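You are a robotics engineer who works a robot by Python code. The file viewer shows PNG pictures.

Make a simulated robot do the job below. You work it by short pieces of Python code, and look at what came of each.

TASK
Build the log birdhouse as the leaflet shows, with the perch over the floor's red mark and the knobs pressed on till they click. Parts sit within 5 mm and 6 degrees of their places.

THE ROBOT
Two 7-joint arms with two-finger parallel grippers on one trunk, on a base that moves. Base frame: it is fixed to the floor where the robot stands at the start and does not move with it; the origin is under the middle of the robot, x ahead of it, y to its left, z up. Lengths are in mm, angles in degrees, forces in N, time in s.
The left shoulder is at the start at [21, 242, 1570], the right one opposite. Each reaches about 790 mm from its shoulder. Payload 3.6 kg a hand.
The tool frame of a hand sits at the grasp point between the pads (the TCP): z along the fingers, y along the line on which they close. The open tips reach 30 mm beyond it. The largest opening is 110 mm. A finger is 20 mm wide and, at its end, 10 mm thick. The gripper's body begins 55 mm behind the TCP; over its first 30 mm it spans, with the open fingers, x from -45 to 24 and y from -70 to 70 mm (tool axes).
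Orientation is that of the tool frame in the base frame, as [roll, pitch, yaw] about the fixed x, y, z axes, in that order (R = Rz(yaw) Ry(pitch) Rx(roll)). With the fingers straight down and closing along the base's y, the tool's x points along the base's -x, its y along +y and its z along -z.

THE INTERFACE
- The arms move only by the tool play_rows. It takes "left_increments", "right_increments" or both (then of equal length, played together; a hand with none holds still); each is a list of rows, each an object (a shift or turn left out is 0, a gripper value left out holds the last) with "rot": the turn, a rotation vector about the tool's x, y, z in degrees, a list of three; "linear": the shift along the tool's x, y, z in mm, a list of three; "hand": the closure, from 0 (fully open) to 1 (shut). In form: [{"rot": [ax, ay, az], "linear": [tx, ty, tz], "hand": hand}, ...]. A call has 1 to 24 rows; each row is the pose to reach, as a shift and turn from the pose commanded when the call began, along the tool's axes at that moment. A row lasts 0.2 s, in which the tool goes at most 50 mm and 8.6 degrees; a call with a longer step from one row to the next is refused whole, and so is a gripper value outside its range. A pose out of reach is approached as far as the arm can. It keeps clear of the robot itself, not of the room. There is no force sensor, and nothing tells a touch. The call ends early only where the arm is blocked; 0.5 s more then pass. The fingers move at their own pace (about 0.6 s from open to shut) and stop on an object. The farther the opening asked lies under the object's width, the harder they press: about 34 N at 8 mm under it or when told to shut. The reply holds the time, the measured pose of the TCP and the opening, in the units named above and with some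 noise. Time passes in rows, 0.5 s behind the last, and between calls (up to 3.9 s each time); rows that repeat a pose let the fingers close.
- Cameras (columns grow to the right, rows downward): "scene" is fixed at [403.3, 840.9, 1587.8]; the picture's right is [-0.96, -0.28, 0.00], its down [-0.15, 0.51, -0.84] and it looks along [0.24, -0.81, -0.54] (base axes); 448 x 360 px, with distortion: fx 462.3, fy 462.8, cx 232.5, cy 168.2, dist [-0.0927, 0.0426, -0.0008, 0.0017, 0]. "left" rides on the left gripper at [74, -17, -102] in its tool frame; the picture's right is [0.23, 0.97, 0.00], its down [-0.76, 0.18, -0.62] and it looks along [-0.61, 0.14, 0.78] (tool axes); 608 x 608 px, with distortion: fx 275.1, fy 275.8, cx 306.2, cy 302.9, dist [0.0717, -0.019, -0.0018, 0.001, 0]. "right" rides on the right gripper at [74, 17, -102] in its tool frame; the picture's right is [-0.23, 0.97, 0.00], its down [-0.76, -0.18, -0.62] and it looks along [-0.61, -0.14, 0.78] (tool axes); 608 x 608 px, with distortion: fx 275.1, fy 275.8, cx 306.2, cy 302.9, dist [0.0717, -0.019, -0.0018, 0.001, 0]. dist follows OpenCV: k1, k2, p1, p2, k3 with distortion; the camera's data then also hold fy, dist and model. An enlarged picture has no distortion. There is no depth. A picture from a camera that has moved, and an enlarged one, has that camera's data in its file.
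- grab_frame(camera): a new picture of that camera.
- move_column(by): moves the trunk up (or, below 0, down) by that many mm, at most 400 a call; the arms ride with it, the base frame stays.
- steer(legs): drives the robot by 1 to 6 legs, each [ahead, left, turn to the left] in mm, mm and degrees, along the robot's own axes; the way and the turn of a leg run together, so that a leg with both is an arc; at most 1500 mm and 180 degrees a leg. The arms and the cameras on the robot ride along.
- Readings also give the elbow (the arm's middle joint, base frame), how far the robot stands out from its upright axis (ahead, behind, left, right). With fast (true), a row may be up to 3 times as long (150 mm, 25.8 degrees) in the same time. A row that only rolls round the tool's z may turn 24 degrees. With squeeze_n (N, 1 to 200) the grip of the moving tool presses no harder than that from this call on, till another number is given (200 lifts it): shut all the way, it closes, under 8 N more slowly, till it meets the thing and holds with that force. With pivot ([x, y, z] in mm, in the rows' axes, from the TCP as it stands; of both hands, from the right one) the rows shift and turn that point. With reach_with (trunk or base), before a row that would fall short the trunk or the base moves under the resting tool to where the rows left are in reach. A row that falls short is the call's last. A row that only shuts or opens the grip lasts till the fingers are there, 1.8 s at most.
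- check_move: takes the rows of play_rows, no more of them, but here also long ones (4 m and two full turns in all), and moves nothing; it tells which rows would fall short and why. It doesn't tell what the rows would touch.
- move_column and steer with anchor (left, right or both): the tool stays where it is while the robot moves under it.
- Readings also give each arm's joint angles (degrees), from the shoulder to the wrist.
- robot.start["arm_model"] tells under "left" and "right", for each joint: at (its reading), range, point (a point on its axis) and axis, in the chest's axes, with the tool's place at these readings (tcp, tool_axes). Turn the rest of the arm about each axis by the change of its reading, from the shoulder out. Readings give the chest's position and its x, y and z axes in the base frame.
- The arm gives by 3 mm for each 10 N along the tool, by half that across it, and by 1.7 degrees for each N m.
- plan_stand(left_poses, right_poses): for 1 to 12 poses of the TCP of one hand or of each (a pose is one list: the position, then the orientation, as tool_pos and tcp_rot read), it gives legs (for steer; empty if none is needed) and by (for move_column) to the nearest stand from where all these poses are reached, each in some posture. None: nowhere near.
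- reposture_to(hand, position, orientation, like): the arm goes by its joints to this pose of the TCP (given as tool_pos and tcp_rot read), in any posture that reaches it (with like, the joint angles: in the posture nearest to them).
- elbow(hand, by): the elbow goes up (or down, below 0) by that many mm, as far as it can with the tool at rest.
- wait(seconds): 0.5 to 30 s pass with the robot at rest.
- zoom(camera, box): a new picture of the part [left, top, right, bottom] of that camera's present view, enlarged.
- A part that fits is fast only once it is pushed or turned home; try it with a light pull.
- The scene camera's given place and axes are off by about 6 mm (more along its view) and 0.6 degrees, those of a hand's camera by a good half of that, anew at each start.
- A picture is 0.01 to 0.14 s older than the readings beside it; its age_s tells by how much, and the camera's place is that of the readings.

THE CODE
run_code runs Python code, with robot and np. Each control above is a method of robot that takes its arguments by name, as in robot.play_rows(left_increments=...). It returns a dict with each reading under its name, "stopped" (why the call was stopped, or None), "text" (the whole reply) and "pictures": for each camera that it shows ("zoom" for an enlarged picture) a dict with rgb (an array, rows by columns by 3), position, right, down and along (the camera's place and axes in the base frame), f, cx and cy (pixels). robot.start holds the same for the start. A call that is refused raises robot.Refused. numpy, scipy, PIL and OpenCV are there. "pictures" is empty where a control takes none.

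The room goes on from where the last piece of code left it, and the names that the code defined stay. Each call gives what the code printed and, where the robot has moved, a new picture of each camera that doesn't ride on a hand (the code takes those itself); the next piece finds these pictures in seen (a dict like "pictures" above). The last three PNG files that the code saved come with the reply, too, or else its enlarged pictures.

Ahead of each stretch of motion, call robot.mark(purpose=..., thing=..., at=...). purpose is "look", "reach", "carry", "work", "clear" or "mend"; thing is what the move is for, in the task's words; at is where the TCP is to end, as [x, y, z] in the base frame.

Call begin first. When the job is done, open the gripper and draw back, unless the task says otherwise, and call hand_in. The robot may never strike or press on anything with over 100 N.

Request:
begin()

```text
The code runs in /workdir/runs/start0.
time: 0.0
left_tool_pos: [402.1, 89.3, 1133.0]
left_tcp_rot: [179.9, 0.0, 180.0]
left_grip_width: 109.7
left_joint angles: [18.4, -2.9, -25.4, 85.8, 52.5, -130.2, 73.4]
left_elbow: [144.0, 213.7, 1281.6]
right_tool_pos: [379.8, -283.8, 1085.9]
right_tcp_rot: [180.0, 0.1, 180.0]
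right_grip_width: 110.1
right_joint angles: [9.9, -7.9, 16.5, 89.8, 128.9, 119.7, 122.8]
right_elbow: [98.4, -206.9, 1271.4]
trunk travel left (down, up): [-683.0, 80.0]
robot x, y, heading: [4.2, -0.9, -0.1]
stands out: [456.0, 274.0, 299.0, 354.0]
chest position: [1.3, 0.4, 1570.2]
chest axes: [[1.0, 0.0, -0.0019], [0.0, 1.0, 0.0], [0.0019, 0.0, 1.0]]
at 0 s; pictures: scene
```

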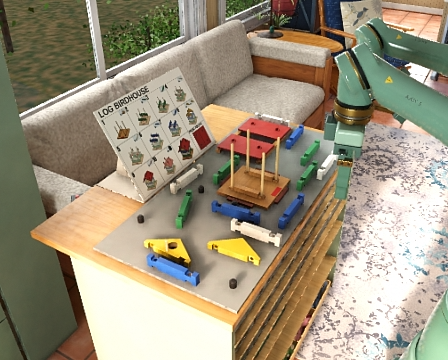

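```python
from PIL import Image
import cv2, json
def save(p, name):
    Image.fromarray(np.asarray(p['rgb']).astype(np.uint8)).save(name)
print(robot.start.keys())
print(robot.start['arm_model'])
z = robot.zoom(camera='scene', box=[85,60,225,205])
print(z.keys(), {k:v for k,v in z['pictures']['zoom'].items() if k!='rgb'}, z['pictures']['zoom']['rgb'].shape)
save(z['pictures']['zoom'],'z_leaf.png')
L0 = robot.grab_frame(camera='left')['pictures']['left']
R0 = robot.grab_frame(camera='right')['pictures']['right']
save(L0,'L0.png'); save(R0,'R0.png')
print({k:v for k,v in L0.items() if k!='rgb'})
```

```text
dict_keys(['stopped', 'text', 'time', 'left_tool_pos', 'left_tcp_rot', 'left_grip_width', 'left_joint angles', 'left_elbow', 'right_tool_pos', 'right_tcp_rot', 'right_grip_width', 'right_joint angles', 'right_elbow', 'trunk travel left (down, up)', 'robot x, y, heading', 'stands out', 'chest position', 'chest axes', 'pictures', 'arm_model'])
{'left': {'at': [18.4, -2.92, -25.38, 85.75, 52.47, -130.16, 73.39], 'range': [[-66.0, 170.0], [-23.0, 147.0], [-147.0, 147.0], [2.0, 144.0], [-164.0, 164.0], [-164.0, 164.0], [-172.0, 172.0]], 'point': [[19.5, 173.8, 0.2], [19.5, 241.8, 0.2], [49.0, 237.0, -88.4], [142.8, 213.4, -286.5], [230.4, 173.2, -293.0], [401.0, 88.8, -246.9], [401.2, 88.8, -301.9]], 'axis': [[0.0, -1.0, 0.0], [0.9488, 0.0, 0.316], [-0.3155, 0.0509, 0.9475], [-0.4212, -0.9023, -0.0917], [-0.8714, 0.4306, -0.2352], [-0.8308, -0.2474, 0.4985], [-0.002, 0.0, 1.0]], 'slides': [False, False, False, False, False, False, False], 'tcp': [401.4, 88.8, -436.9], 'tool_axes': [[-1.0, 0.0001, -0.002], [0.0001, 1.0, 0.0], [0.002, 0.0, -1.0]]}, 'right': {'at': [9.92, -7.93, 16.54, 89.82, 128.9, 119.74, 122.77], 'range': [[-66.0, 170.0], [-23.0, 147.0], [-147.0, 147.0], [2.0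, 144.0], [-164.0, 164.0], [-164.0, 164.0], [-172.0, 172.0]], 'point': [[19.5, -173.6, 0.3], [19.5, -241.6, 0.3], [35.5, -228.7, -91.0], [100.6, -206.8, -300.4], [193.2, -228.8, -317.5], [379.5, -283.9, -293.2], [379.7, -283.9, -348.2]], 'axis': [[0.0, -1.0, 0.0], [-0.985, 0.0, -0.1726], [0.171, 0.1378, -0.9756], [-0.2577, -0.9495, -0.1793], [0.9515, -0.2816, 0.1237], [0.7292, 0.4689, -0.4984], [0.0022, 0.0005, -1.0]], 'slides': [False, False, False, False, False, False, False], 'tcp': [379.9, -283.8, -483.2], 'tool_axes': [[-1.0, 0.0, -0.0022], [0.0, 1.0, 0.0005], [0.0022, 0.0005, -1.0]]}}
dict_keys(['stopped', 'text', '2.44 times; it has an f, cx and cy of its own', 'pictures']) {'position': array([ 403.3,  840.9, 1587.8]), 'right': array([-0.9602, -0.2794,  0.    ]), 'down': array([-0.1495,  0.514 , -0.8447]), 'along': array([ 0.236 , -0.811 , -0.5353]), 'f': 1128.8, 'cx': 416.0, 'cy': 267.5, 'age_s': 0.059} (358, 448, 3)
{'position': array([ 328.4,   72.2, 1234.5]), 'right': array([-2.262e-01,  9.741e-01, -4.000e-04]), 'down': array([0.7625, 0.1773, 0.6222]), 'along': array([ 0.6061,  0.1403, -0.7829]), 'f': 275.1, 'cx': 306.2, 'cy': 302.9, 'fy': 275.8, 'dist': array([ 0.0717, -0.019 , -0.0018,  0.001 ,  0.    ]), 'model': 'radial', 'age_s': 0.042}
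at 0 s; pictures: z_leaf.png, L0.png, R0.png
```

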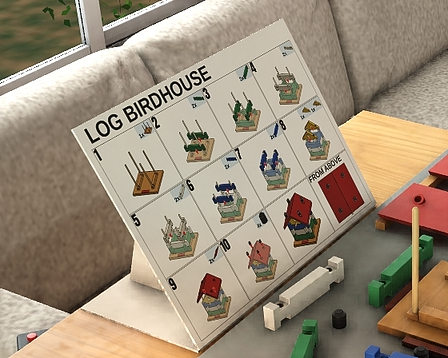

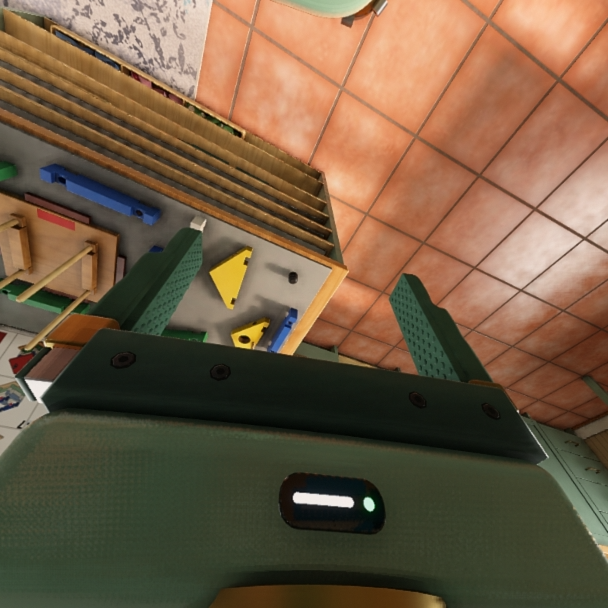

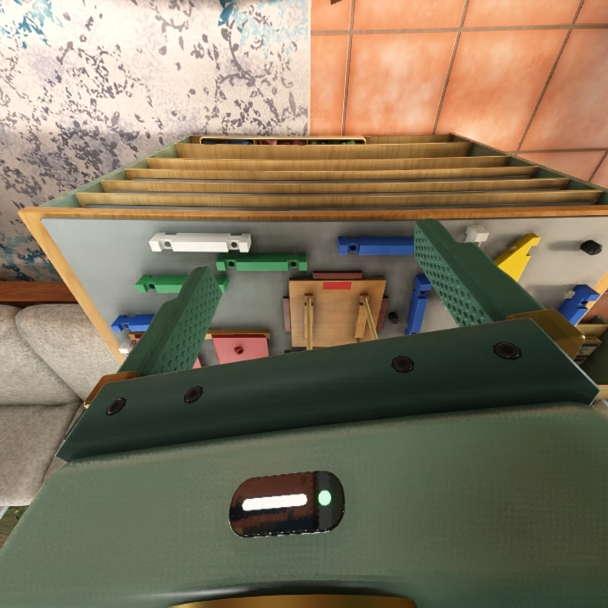

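```python
def zoom(cam, box, name=None, scale=2):
    p = robot.zoom(camera=cam, box=list(box))['pictures']['zoom']
    if name:
        im = Image.fromarray(np.asarray(p['rgb']).astype(np.uint8))
        im = im.resize((im.width*scale, im.height*scale), Image.LANCZOS)
        im.save(name)
    return p
a=zoom('scene',[100,95,175,155],'a.png')
b=zoom('scene',[140,70,215,130],'b.png')
c=zoom('scene',[125,140,200,200],'c.png')
print(a['f'],a['rgb'].shape)
```

```text
2713.0 (358, 448, 3)
at 0 s; pictures: a.png, b.png, c.png
```

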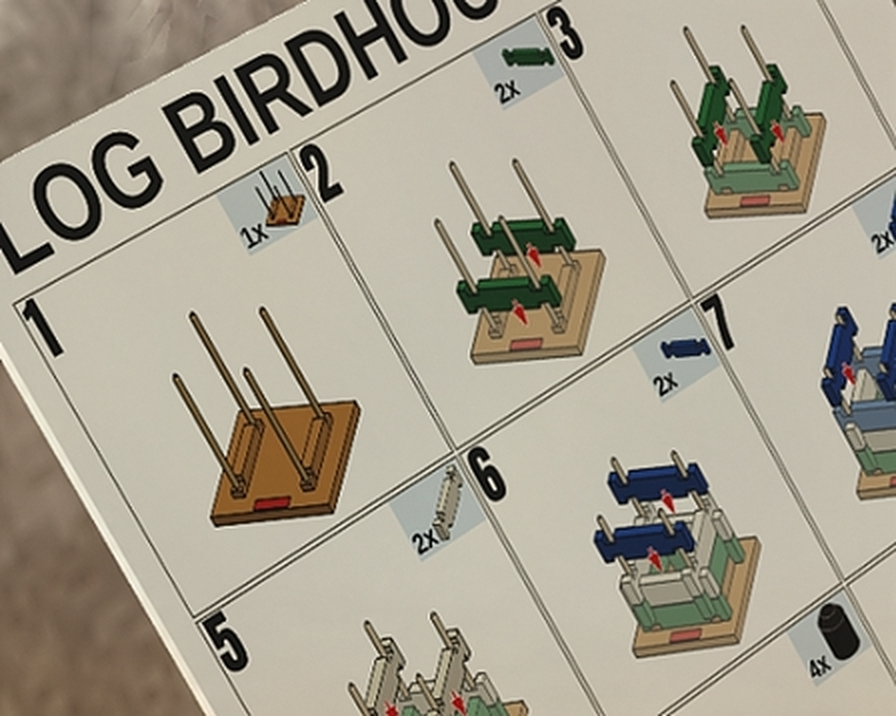

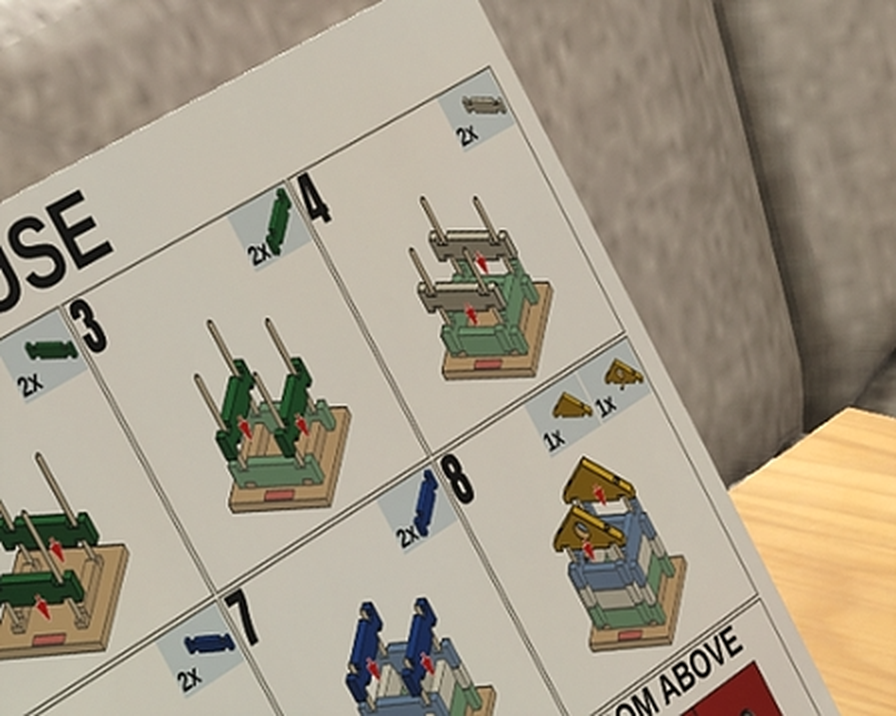

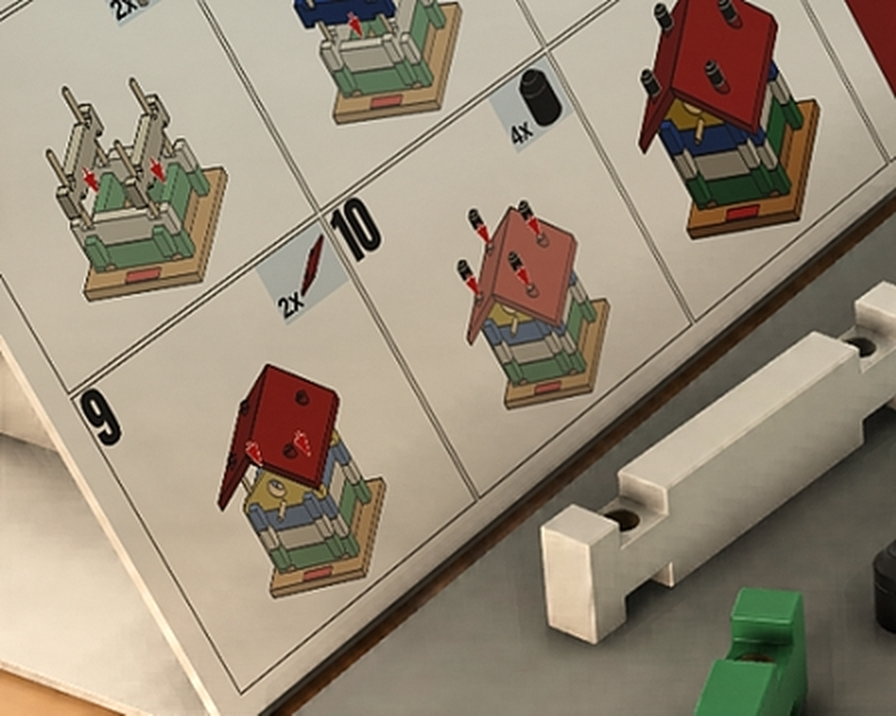

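```python
a=zoom('scene',[160,110,235,170],'a.png')
b=zoom('scene',[210,105,310,185],'b.png')
c=zoom('scene',[200,150,300,230],'c.png')
```

```text
at 0 s; pictures: a.png, b.png, c.png
```

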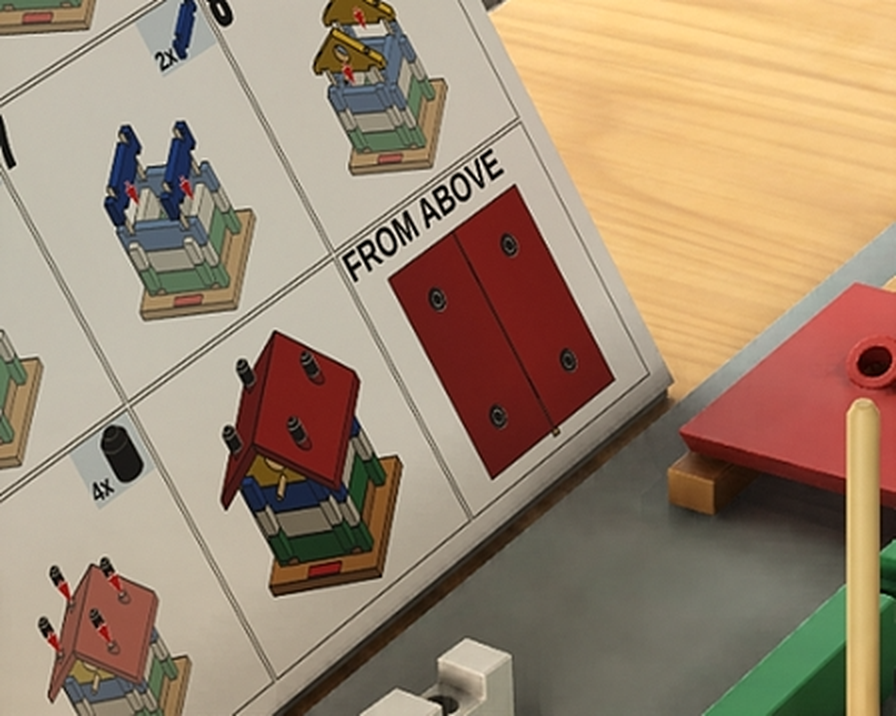

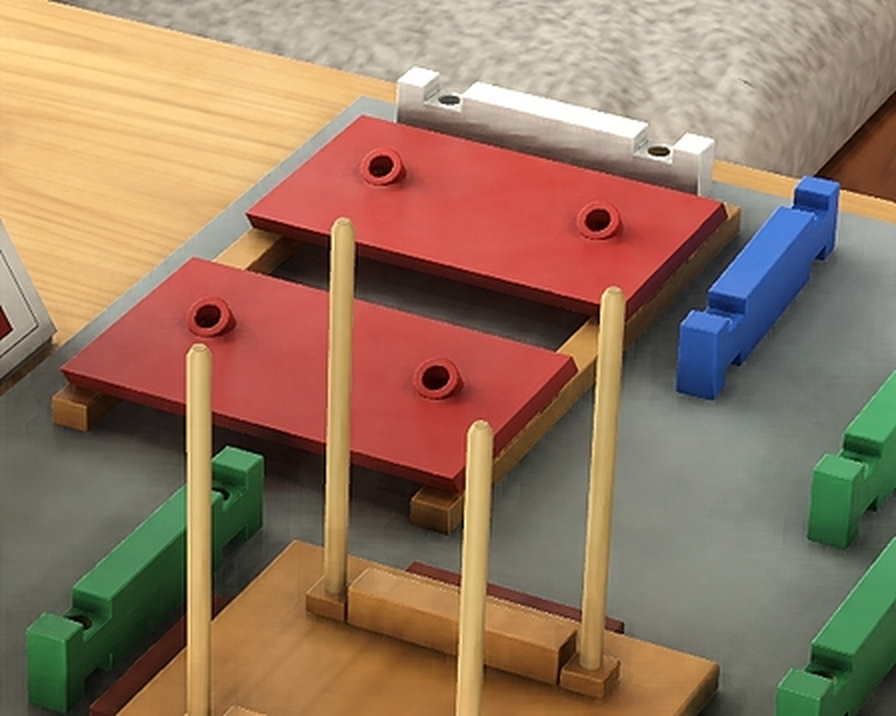

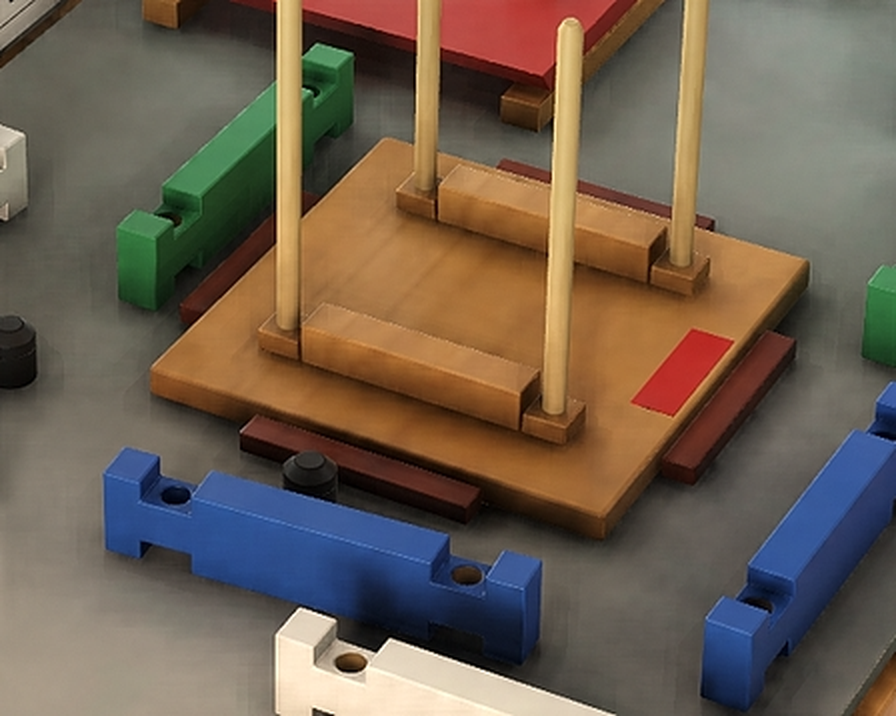

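```python
a=zoom('scene',[130,215,230,295],'a.png')
b=zoom('scene',[195,200,305,295],'b.png')
c=zoom('scene',[260,115,360,205],'c.png')
```

```text
at 0 s; pictures: a.png, b.png, c.png
```

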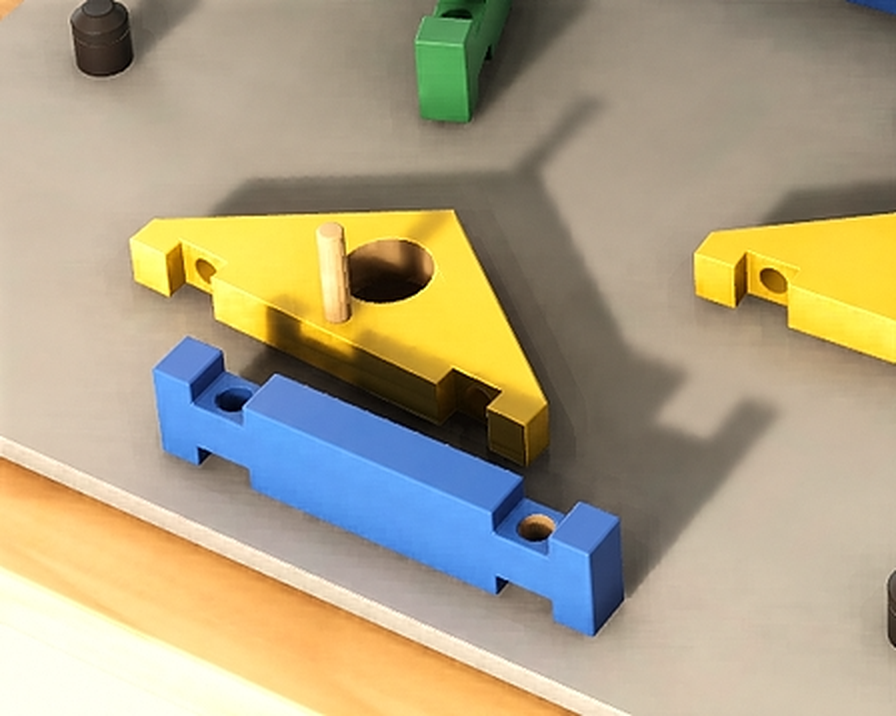

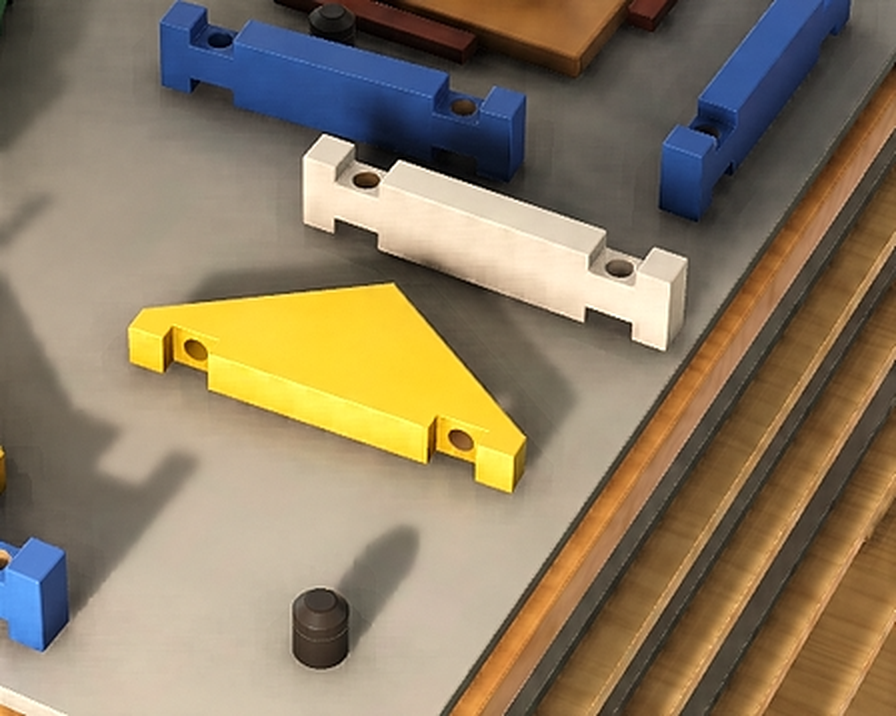

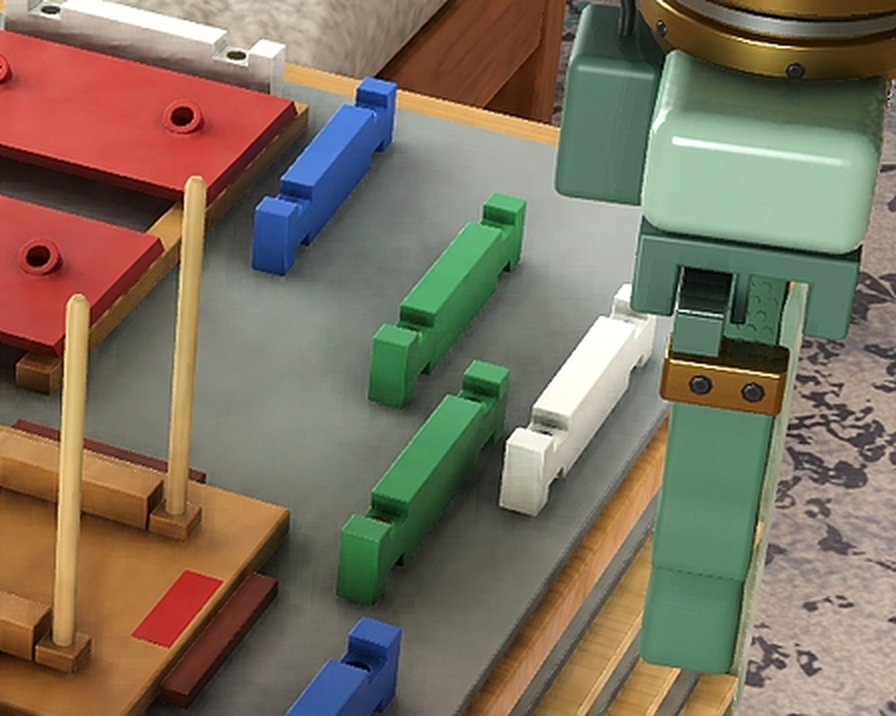

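```python
a=zoom('right',[260,230,420,390],'a.png')
b=zoom('right',[100,215,280,395],'b.png')
c=zoom('left',[0,150,200,350],'c.png')
print(a['f'],a['rgb'].shape)
```

```text
1055.2 (608, 608, 3)
at 0 s; pictures: a.png, b.png, c.png
```

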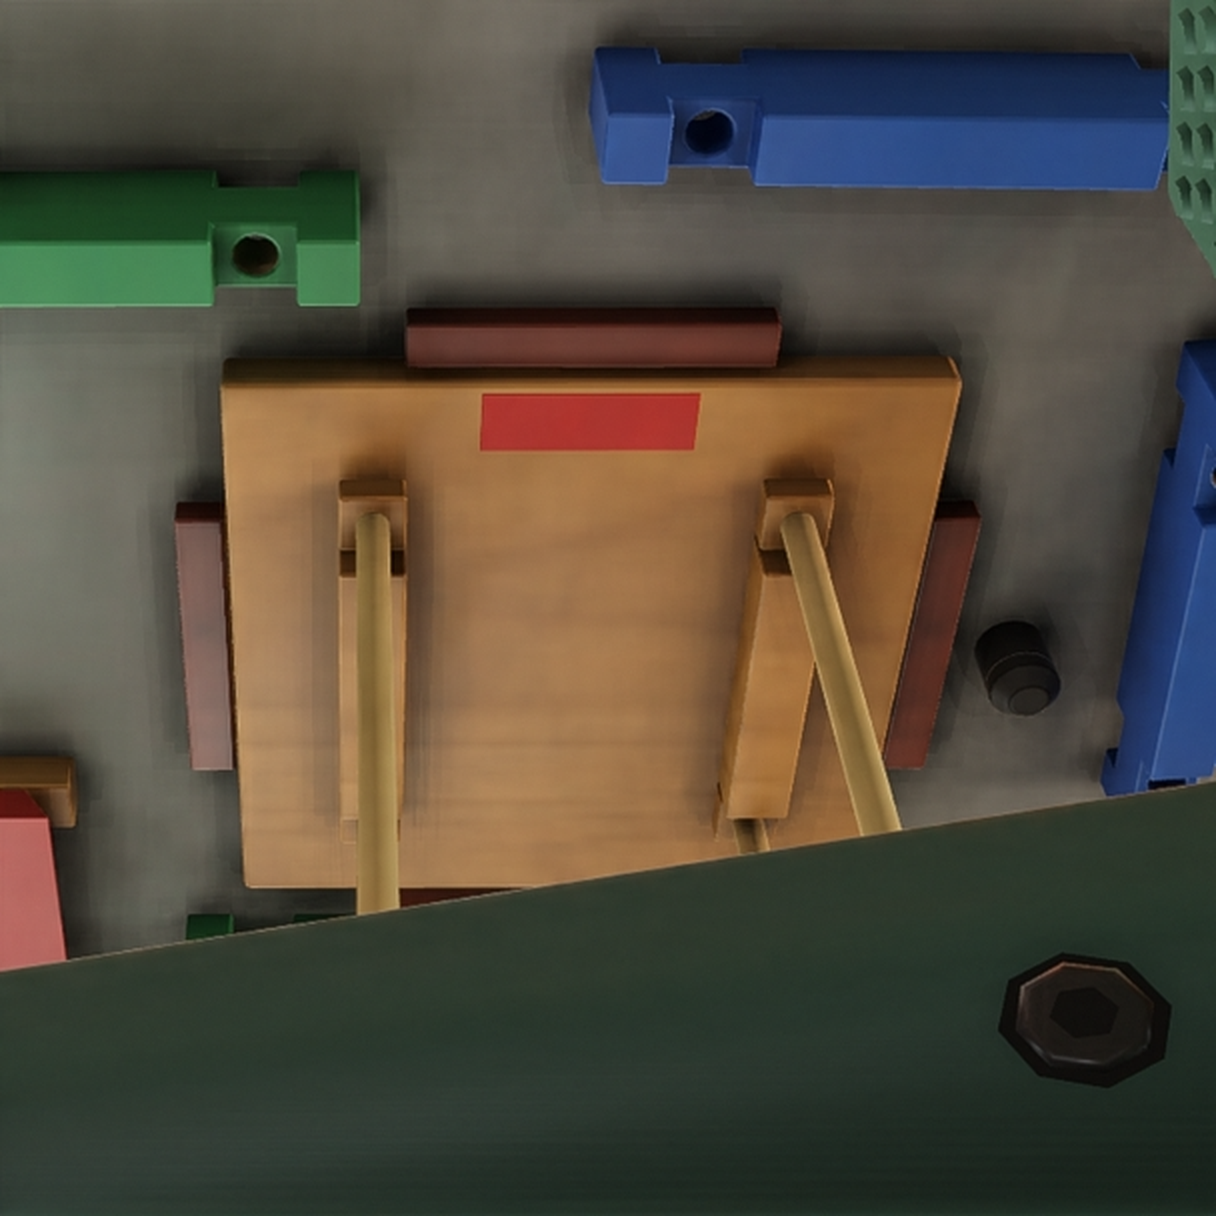

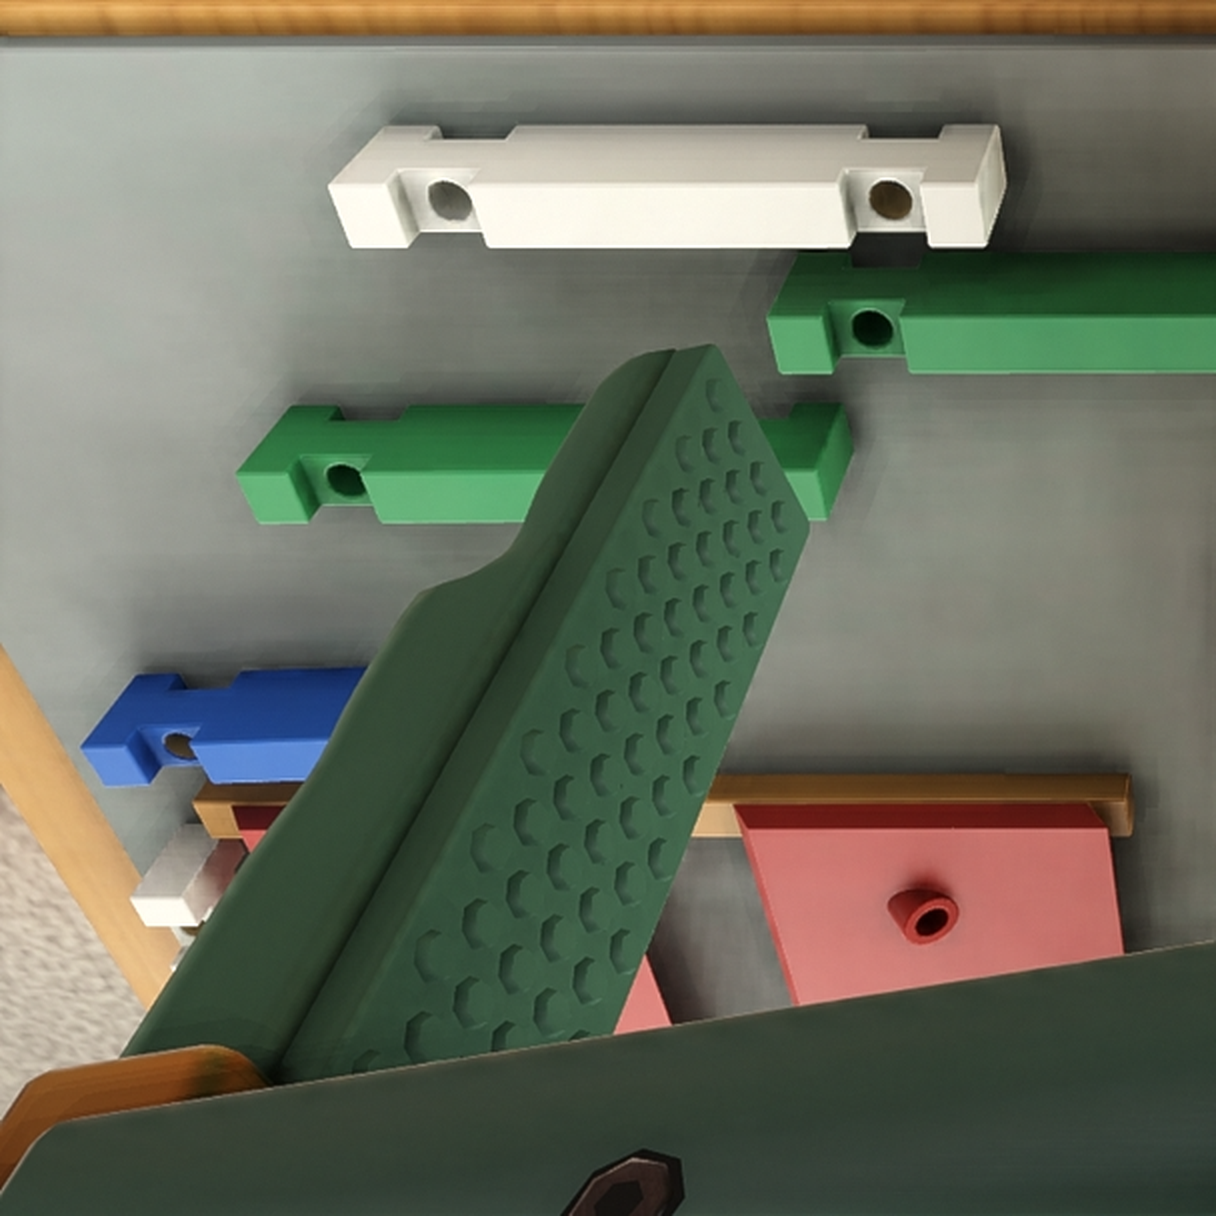

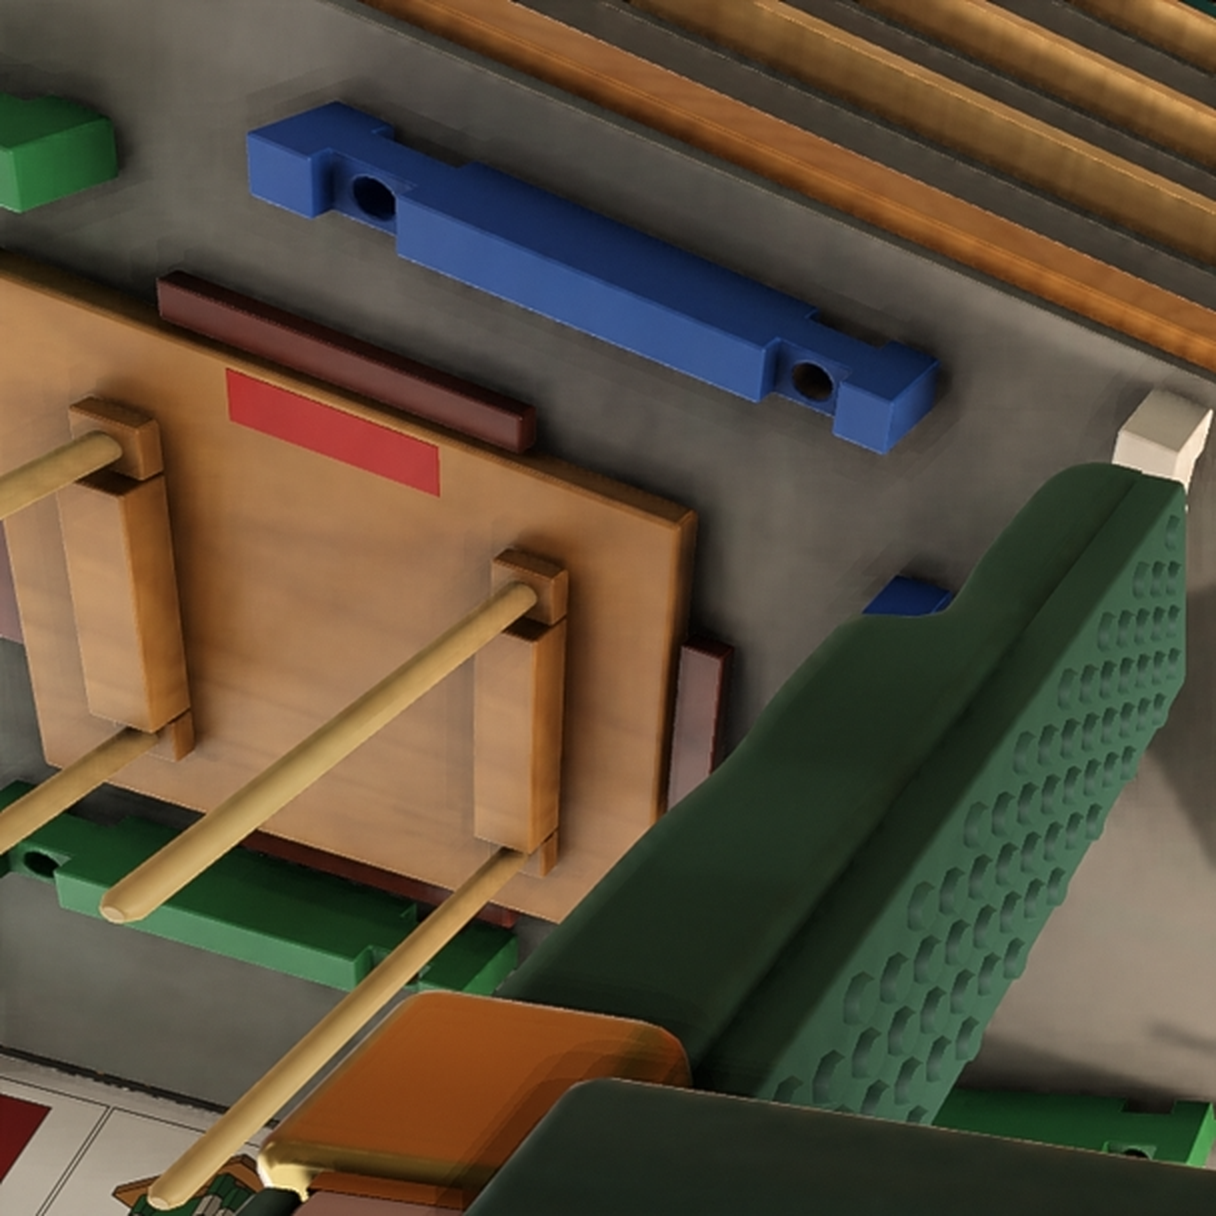

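```python
from scipy.spatial.transform import Rotation as Rot
from scipy.optimize import least_squares
np.set_printoptions(precision=2, suppress=True, linewidth=160)
PICS={}
STATE={'left':(np.array(robot.start['left_tool_pos']),np.array(robot.start['left_tcp_rot'])),
       'right':(np.array(robot.start['right_tool_pos']),np.array(robot.start['right_tcp_rot']))}
def shot(name, cam, box=None, scale=2, show=True):
    if box is None:
        r = robot.grab_frame(camera=cam); p=r['pictures'][cam]
    else:
        r = robot.zoom(camera=cam, box=[float(b) for b in box]); p = r['pictures']['zoom']
    p=dict(p); p['cam']=cam; p['scale']=scale; p['name']=name; p['box']=box
    PICS[name]=p
    if show:
        im = Image.fromarray(np.asarray(p['rgb']).astype(np.uint8))
        if scale!=1: im = im.resize((im.width*scale, im.height*scale), Image.LANCZOS)
        im.save(name+'.png')
    return p
def camR(p):
    R=np.array([p['right'],p['down'],p['along']]).T
    U,_,V=np.linalg.svd(R); return U@V
def ray0(p,uv):
    s=p['scale']; u=(uv[0]+.5)/s-.5; v=(uv[1]+.5)/s-.5
    d=np.array([(u-p['cx'])/p['f'],(v-p['cy'])/p.get('fy',p['f']),1]); d=camR(p)@d
    return np.array(p['position'],float), d/np.linalg.norm(d)
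def tri(rays):
    A=np.zeros((3,3)); b=np.zeros(3)
    for o,d in rays:
        M=np.eye(3)-np.outer(d,d); A+=M; b+=M@o
    P=np.linalg.solve(A,b)
    return P, [float(np.linalg.norm(np.cross(P-o,d))) for o,d in rays]
shot('r1','right',[260,230,420,390],show=False)
shot('l1','left',[0,150,200,350],show=False)
shot('s1','scene',[200,150,300,230],show=False)
shot('s2','scene',[210,105,310,185],show=False)
pts={'mark_a':[('r1',482,394),('l1',226,368),('s1',734,341)],
'mark_b':[('r1',700,394),('l1',439,448),('s1',671,416)],
'mark_c':[('r1',696,449),('l1',440,496),('s1',631,404)],
'mark_d':[('r1',480,449),('l1',229,419),('s1',694,329)],
'tipFL':[('l1',116,914),('s1',570,21)],
'tipBL':[('l1',160,1202),('s2',199,347)],
'hole1':[('r1',709,132),('l1',373,198)],
'hole2':[('l1',812,381),('s1',757,604)],
}
for k,v in pts.items():
    print(k,*tri([ray0(PICS[n],(a,b)) for n,a,b in v]))
for i in range(4):
    r=robot.grab_frame(camera='right'); print(r.keys(), r['pictures']['right']['position'], r['pictures']['right']['along'].tolist())
```

```text
mark_a [ 580.34 -298.9   791.13] [3.992733566608627, 4.160371448435326, 0.966265055118814]
mark_b [ 591.8  -250.66  790.99] [4.003692029899259, 4.019858538607076, 1.015023559006209]
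mark_c [ 606.17 -253.45  791.49] [3.7207698950704913, 4.172861964967778, 0.9650386452115524]
mark_d [ 594.97 -302.22  791.42] [3.8690474573127407, 4.337565389532048, 0.9157075553901993]
tipFL [ 625.82 -226.89  950.75] [0.5683169655480895, 0.5683169655482297]
tipBL [ 721.53 -249.5   950.8 ] [0.8158281011894974, 0.8158281011895052]
hole1 [ 521.65 -241.68  799.9 ] [3.7734615443960524, 3.7734615443959143]
hole2 [ 543.5  -140.44  809.5 ] [1.0555178775330059, 1.0555178775330878]
dict_keys(['stopped', 'text', 'taken', 'pictures']) [ 307.1 -267.  1186.1] [0.6074, -0.1396, -0.7821]
dict_keys(['stopped', 'text', 'taken', 'pictures']) [ 307.1 -267.  1186.1] [0.6074, -0.1396, -0.7821]
dict_keys(['stopped', 'text', 'taken', 'pictures']) [ 307.1 -267.  1186.1] [0.6074, -0.1396, -0.7821]
dict_keys(['stopped', 'text', 'taken', 'pictures']) [ 307.1 -267.  1186.1] [0.6074, -0.1396, -0.7821]
at 0 s; pictures: 018_zoom.png, 019_zoom.png, 020_zoom.png
```

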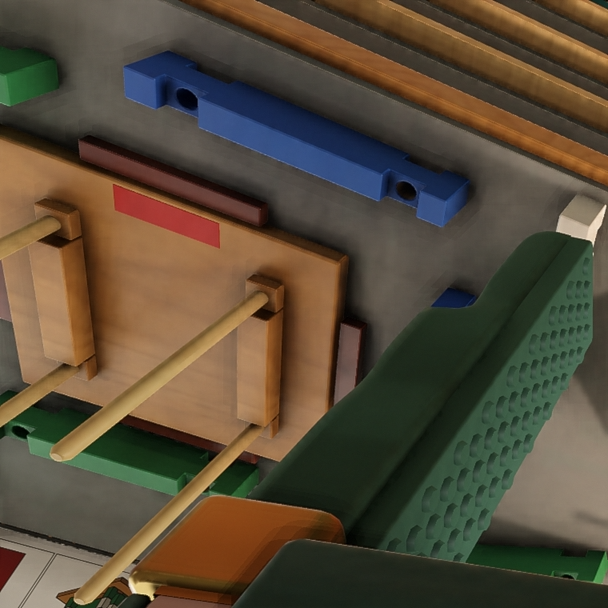

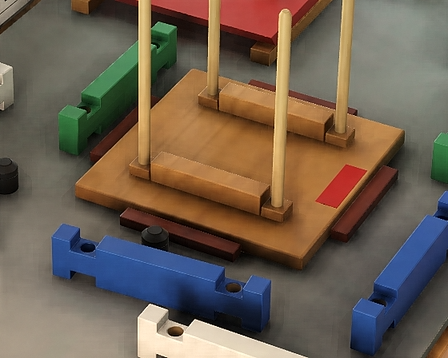

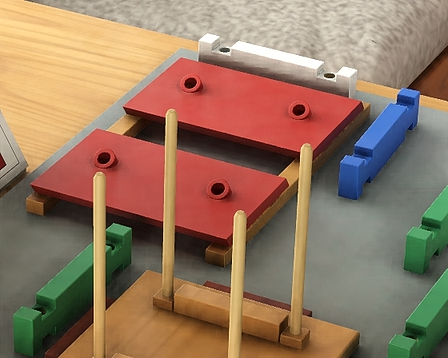

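```python
shot('g1','scene',[300,40,420,140])
shot('g2','scene',[295,110,395,205])
shot('g3','scene',[290,0,448,130])
```

```text
at 0 s; pictures: g1.png, g2.png, g3.png
```

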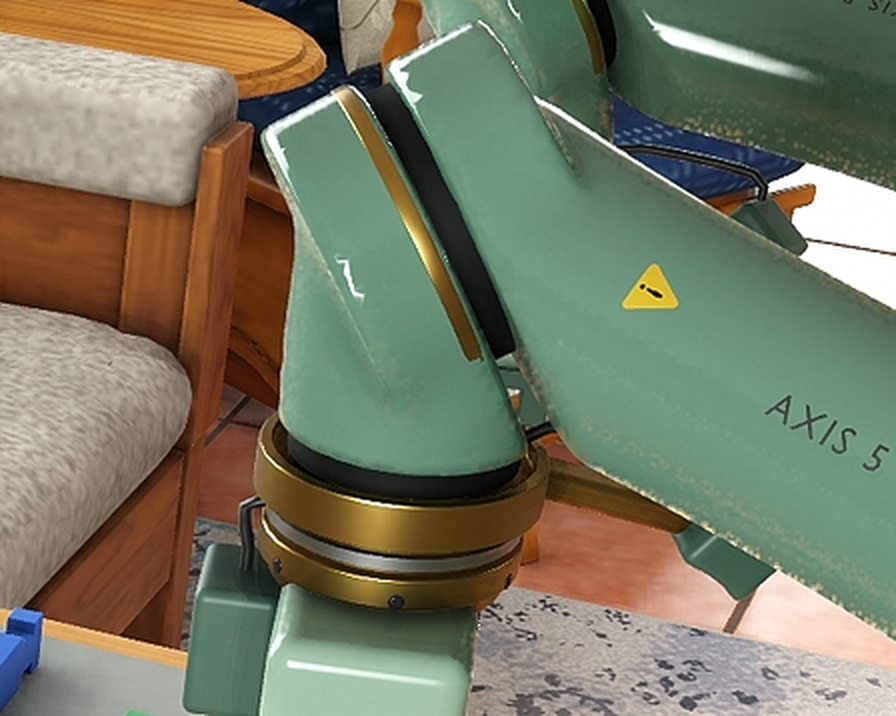

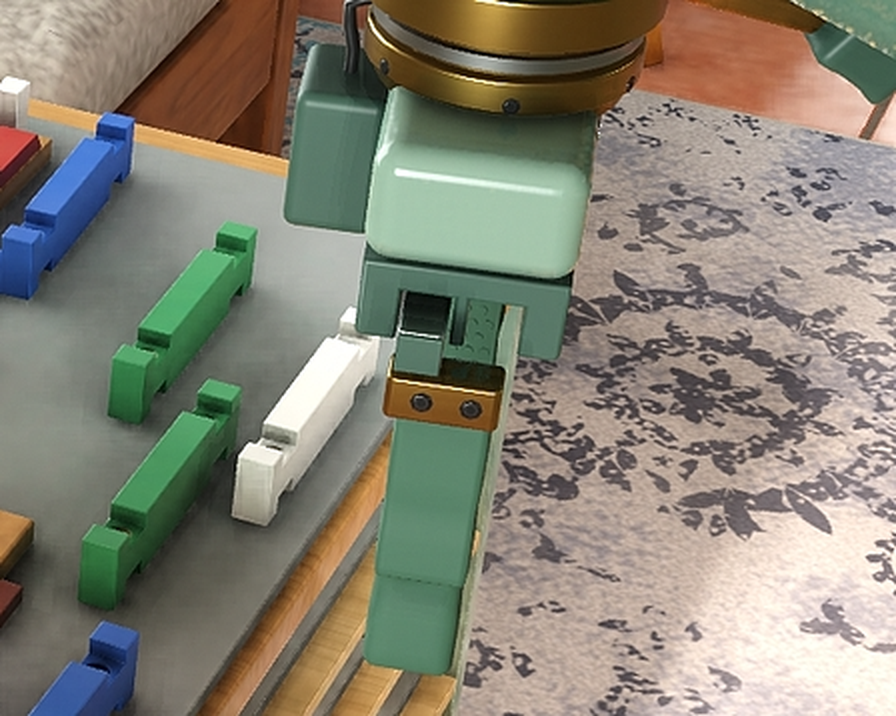

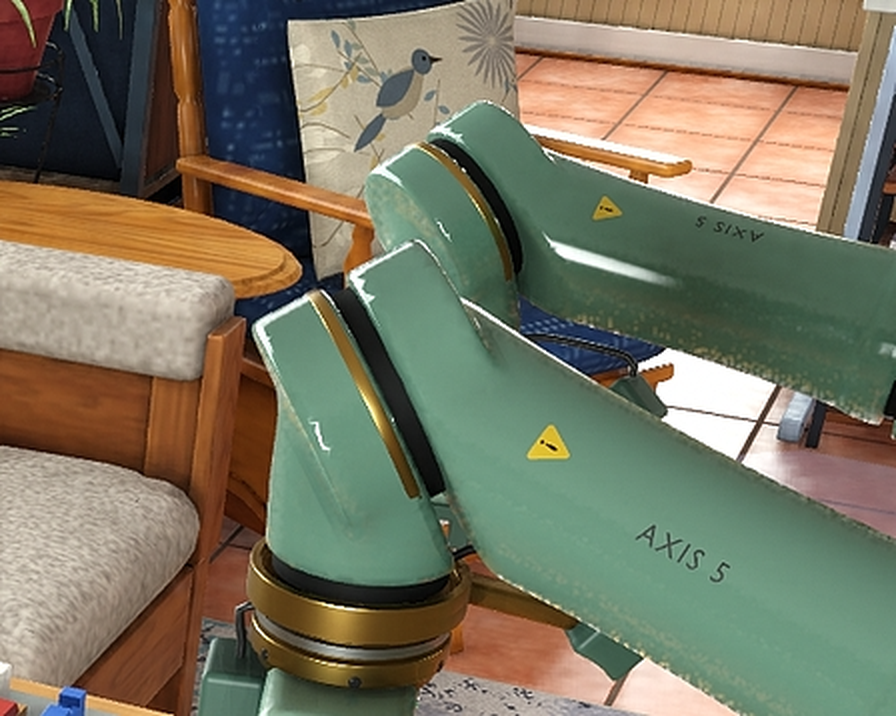

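```python
def Rrpy(r): return Rot.from_euler('xyz',r,degrees=True).as_matrix()
def onplane(ray,n,c):
    o,d=ray; n=np.array(n,float); return o+d*((c-n@o)/(n@d))
Tp,Tr=STATE['left']; Rt=Rrpy(Tr)
def tl(name,uv,yt):
    P=onplane(ray0(PICS[name],uv),[0,1,0],Tp[1]+yt); return Rt.T@(P-Tp)
for lab,n,uv,yt in [('tipL','g2',(367,662),65),('tipR','g2',(448,674),65),('box bl','g2',(286,218),15),('box tl','g2',(298,92),15),
   ('body bl','g2',(358,332),45),('body br','g2',(556,358),45),('ring l','g1',(255,500),0),('ring r','g1',(545,520),0),('cam tip','g1',(742,598),-17),('cam l','g1',(678,550),-17),('cam r','g1',(778,570),-17),('arm0','g1',(550,495),-10),('ring2 l','g1',(260,560),0),('ring2 r','g1',(520,575),0)]:
    print(lab,tl(n,uv,yt))
# rough table-plane positions via scene
shot('s0','scene',[90,100,350,320],scale=3)
```

```text
tipL [-12.18  64.95  27.51]
tipR [ 6.6  64.95 27.18]
box bl [-46.38  15.11 -60.6 ]
box tl [-47.11  15.16 -93.75]
body bl [-25.24  45.09 -49.69]
body br [ 19.16  45.09 -50.16]
ring l [ -36.43    0.2  -112.64]
ring r [  32.3     0.2  -116.33]
cam tip [ 82.22 -16.84 -94.17]
cam l [  65.22  -16.82 -104.89]
cam r [  88.98  -16.82 -102.73]
arm0 [  32.85   -9.79 -118.55]
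ring2 l [-33.34   0.17 -96.66]
ring2 r [  28.83    0.18 -101.11]
at 0 s; pictures: s0.png
```

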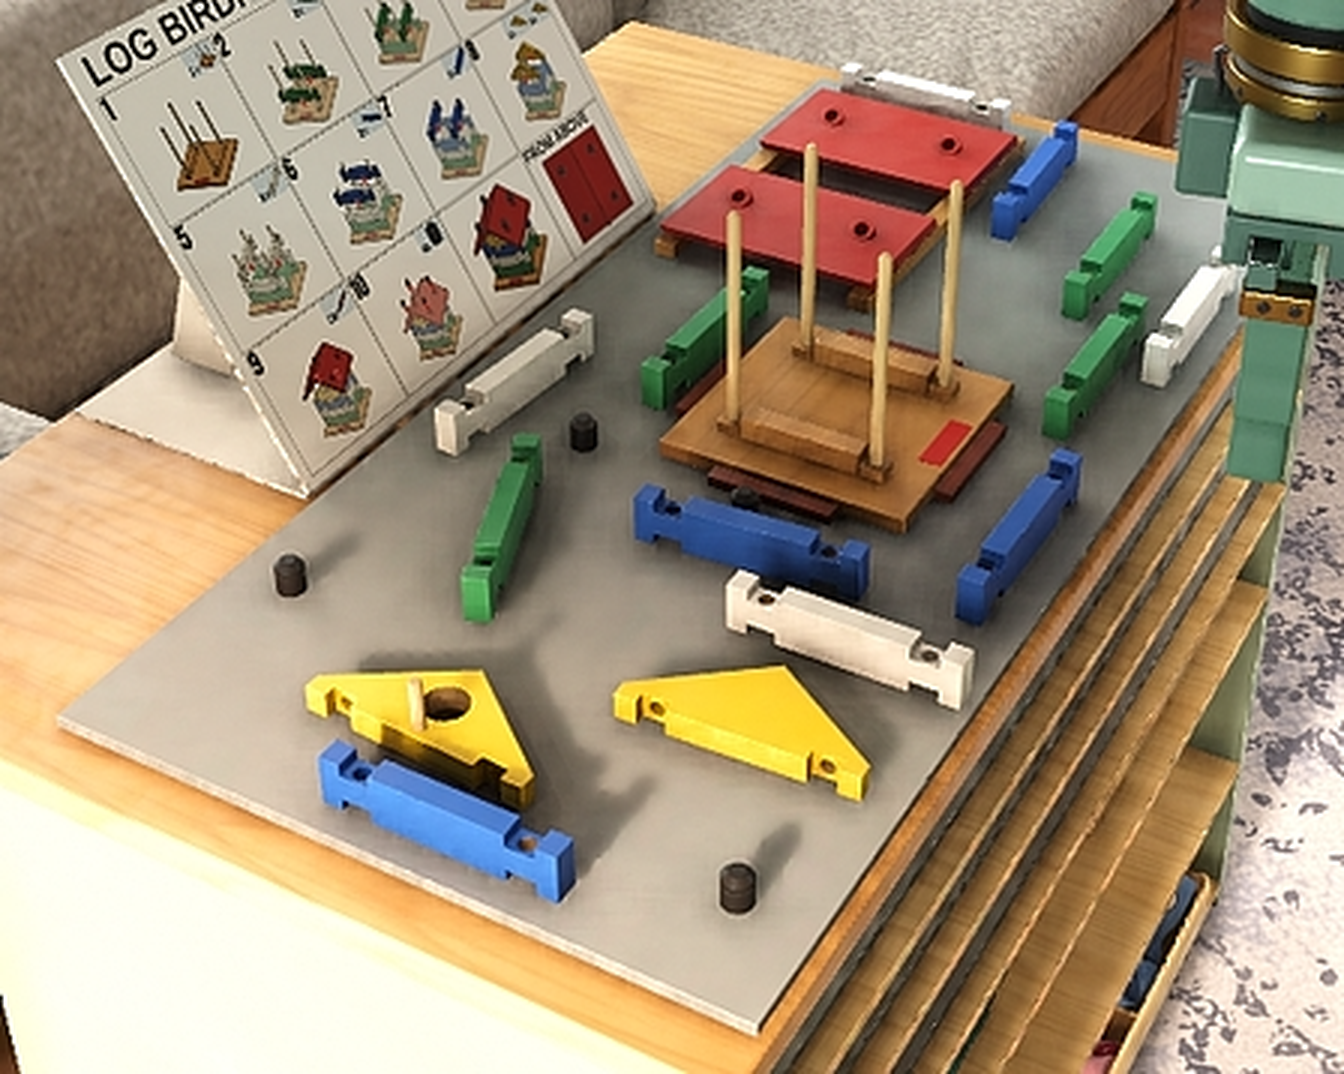

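```python
import time
t=time.time()
VIEWS=[]  # each: dict(cam, tiles, id)
def tiles(cam, boxes, tag):
    T=[]
    for i,b in enumerate(boxes):
        T.append(shot(f'{tag}_{i}',cam,b,show=False))
    v=dict(cam=cam,tiles=T,tag=tag); VIEWS.append(v); return v
def grid(l,t_,r,b,w,h=None,ov=8):
    h=h or w
    nx=int(np.ceil((r-l-ov)/(w-ov))); ny=int(np.ceil((b-t_-ov)/(h-ov)))
    xs=np.linspace(l,r-w,nx) if nx>1 else [l]; ys=np.linspace(t_,b-h,ny) if ny>1 else [t_]
    return [[round(x),round(y),round(x)+w,round(y)+h] for y in ys for x in xs]
tiles('scene',grid(125,105,345,295,75,60),'S0')
tiles('right',grid(100,215,608,375,120),'R0')
tiles('left',grid(0,150,320,360,120),'L0')
print(time.time()-t,[len(v['tiles']) for v in VIEWS])

man={'mark_a':[('r1',482,394),('l1',226,368),('s1',734,341)],
'mark_b':[('r1',700,394),('l1',439,448),('s1',671,416)],
'mark_c':[('r1',696,449),('l1',440,496),('s1',631,404)],
'mark_d':[('r1',480,449),('l1',229,419),('s1',694,329)],
'fFL':[('r1',960,380),('l1',678,526),('s1',604,516)],
'fFR':[('r1',222,385),('s1',809,258)],
'fBR':[('r1',244,887),('l1',45,763),('s1',386,138)],
'tipFL':[('l1',116,914),('s1',570,21),('s2',480,424)],
'tipBL':[('l1',160,1202),('s2',199,347)],
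'hole1':[('r1',709,132),('l1',373,198)],
'hole2':[('l1',812,381),('s1',757,604)],
'knob':[('r1',1031,697),('s1',309,461)],
'B1a':[('r1',603,183),('l1',249,192)],
'B1b':[('l1',885,453),('s1',750,629)],
'B1c':[('l1',834,432),('s1',768,609)],
'G1a':[('r1',359,304),('l1',19,211),('s1',864,287)],
}
CE={c:np.zeros(6) for c in ['scene','left','right']}
def campose(p,ce=None):
    e=(ce or CE)[p['cam']]; R=camR(p)
    return np.array(p['position'],float)+R@e[3:], R@Rot.from_rotvec(np.radians(e[:3])).as_matrix()
def proj(p,P,ce=None):
    o,R=campose(p,ce); q=(np.atleast_2d(P)-o)@R
    return np.stack([p['f']*q[:,0]/q[:,2]+p['cx'],p.get('fy',p['f'])*q[:,1]/q[:,2]+p['cy']],1)
def ray(p,uv,ce=None):
    s=p['scale']; u=(uv[0]+.5)/s-.5; v=(uv[1]+.5)/s-.5
    o,R=campose(p,ce); d=R@np.array([(u-p['cx'])/p['f'],(v-p['cy'])/p.get('fy',p['f']),1])
    return o,d/np.linalg.norm(d)
ks=list(man)
def f(x):
    ce={c:x[6*i:6*i+6] for i,c in enumerate(['scene','left','right'])}
    r=[ce['scene']/np.array([.35]*3+[4,4,6]),ce['left']/np.array([.2]*3+[2,2,3]),ce['right']/np.array([.2]*3+[2,2,3])]
    for i,k in enumerate(ks):
        P=x[18+3*i:21+3*i]
        for n,a,b in man[k]:
            r.append((proj(PICS[n],P,ce)[0]-(np.array([a,b])+.5)/2+.5)/1.0)
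    return np.concatenate(r)
x0=np.concatenate([np.zeros(18)]+[tri([ray0(PICS[n],(a,b)) for n,a,b in man[k]])[0] for k in ks])
s=least_squares(f,x0,loss='soft_l1'); print(s.x[:18].reshape(3,6)); print(s.fun[18:])
for i,k in enumerate(ks): print(k,s.x[18+3*i:21+3*i])
CE={c:s.x[6*i:6*i+6].copy() for i,c in enumerate(['scene','left','right'])}
Image.new('RGB',(8,8)).save('n.png')
```

```text
34.83786725997925 [16, 10, 6]
[[-0.05  0.02  0.08 -2.19  0.84  1.73]
 [ 0.11  0.06  0.08  0.4  -2.79 -0.08]
 [-0.15  0.09 -0.    0.03  2.21 -1.01]]
[  0.07   0.14  -0.17   0.01   0.07   0.38   0.02   0.18  -0.23   0.26   0.36   0.69   0.06  -0.38  -0.16   0.17  -0.25  -0.11   0.04  -0.12   0.06  -0.18
  -0.28  -0.32   0.21  -0.06  -0.59   0.1   -0.14   0.51  -0.03   0.43   0.45   0.5    0.25  -0.23   0.05  -0.91  -0.84  -1.67  -0.37   0.6    0.23   0.53
   0.03   0.63   0.03  -0.04  -0.01  -0.07   0.02   0.22   0.08  -0.25  -0.5    1.27   0.95   1.38  -0.05   0.43   0.32   0.44  -0.03  -0.4   -0.13   0.46
   0.65  -3.15  -1.49 -15.75   0.64  -2.59  -1.45 -17.71  -0.5   -0.01   0.9    0.44   2.11  -0.91]
mark_a [ 581.48 -299.07  788.71]
mark_b [ 592.84 -250.5   788.82]
mark_c [ 607.3  -253.34  789.47]
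mark_d [ 596.13 -302.41  789.17]
fFL [ 602.7  -192.15  788.48]
fFR [ 565.89 -356.49  788.3 ]
fBR [ 729.41 -394.8   787.96]
tipFL [ 628.29 -232.26  943.84]
tipBL [ 724.52 -254.58  944.34]
hole1 [ 521.05 -241.06  800.07]
hole2 [ 544.43 -143.51  802.36]
knob [ 696.82 -181.67  798.35]
B1a [ 523.16 -263.89  807.55]
B1b [ 544.08 -114.77  827.89]
B1c [ 540.83 -125.71  829.24]
G1a [ 540.57 -318.86  806.54]
at 0 s; pictures: n.png
```

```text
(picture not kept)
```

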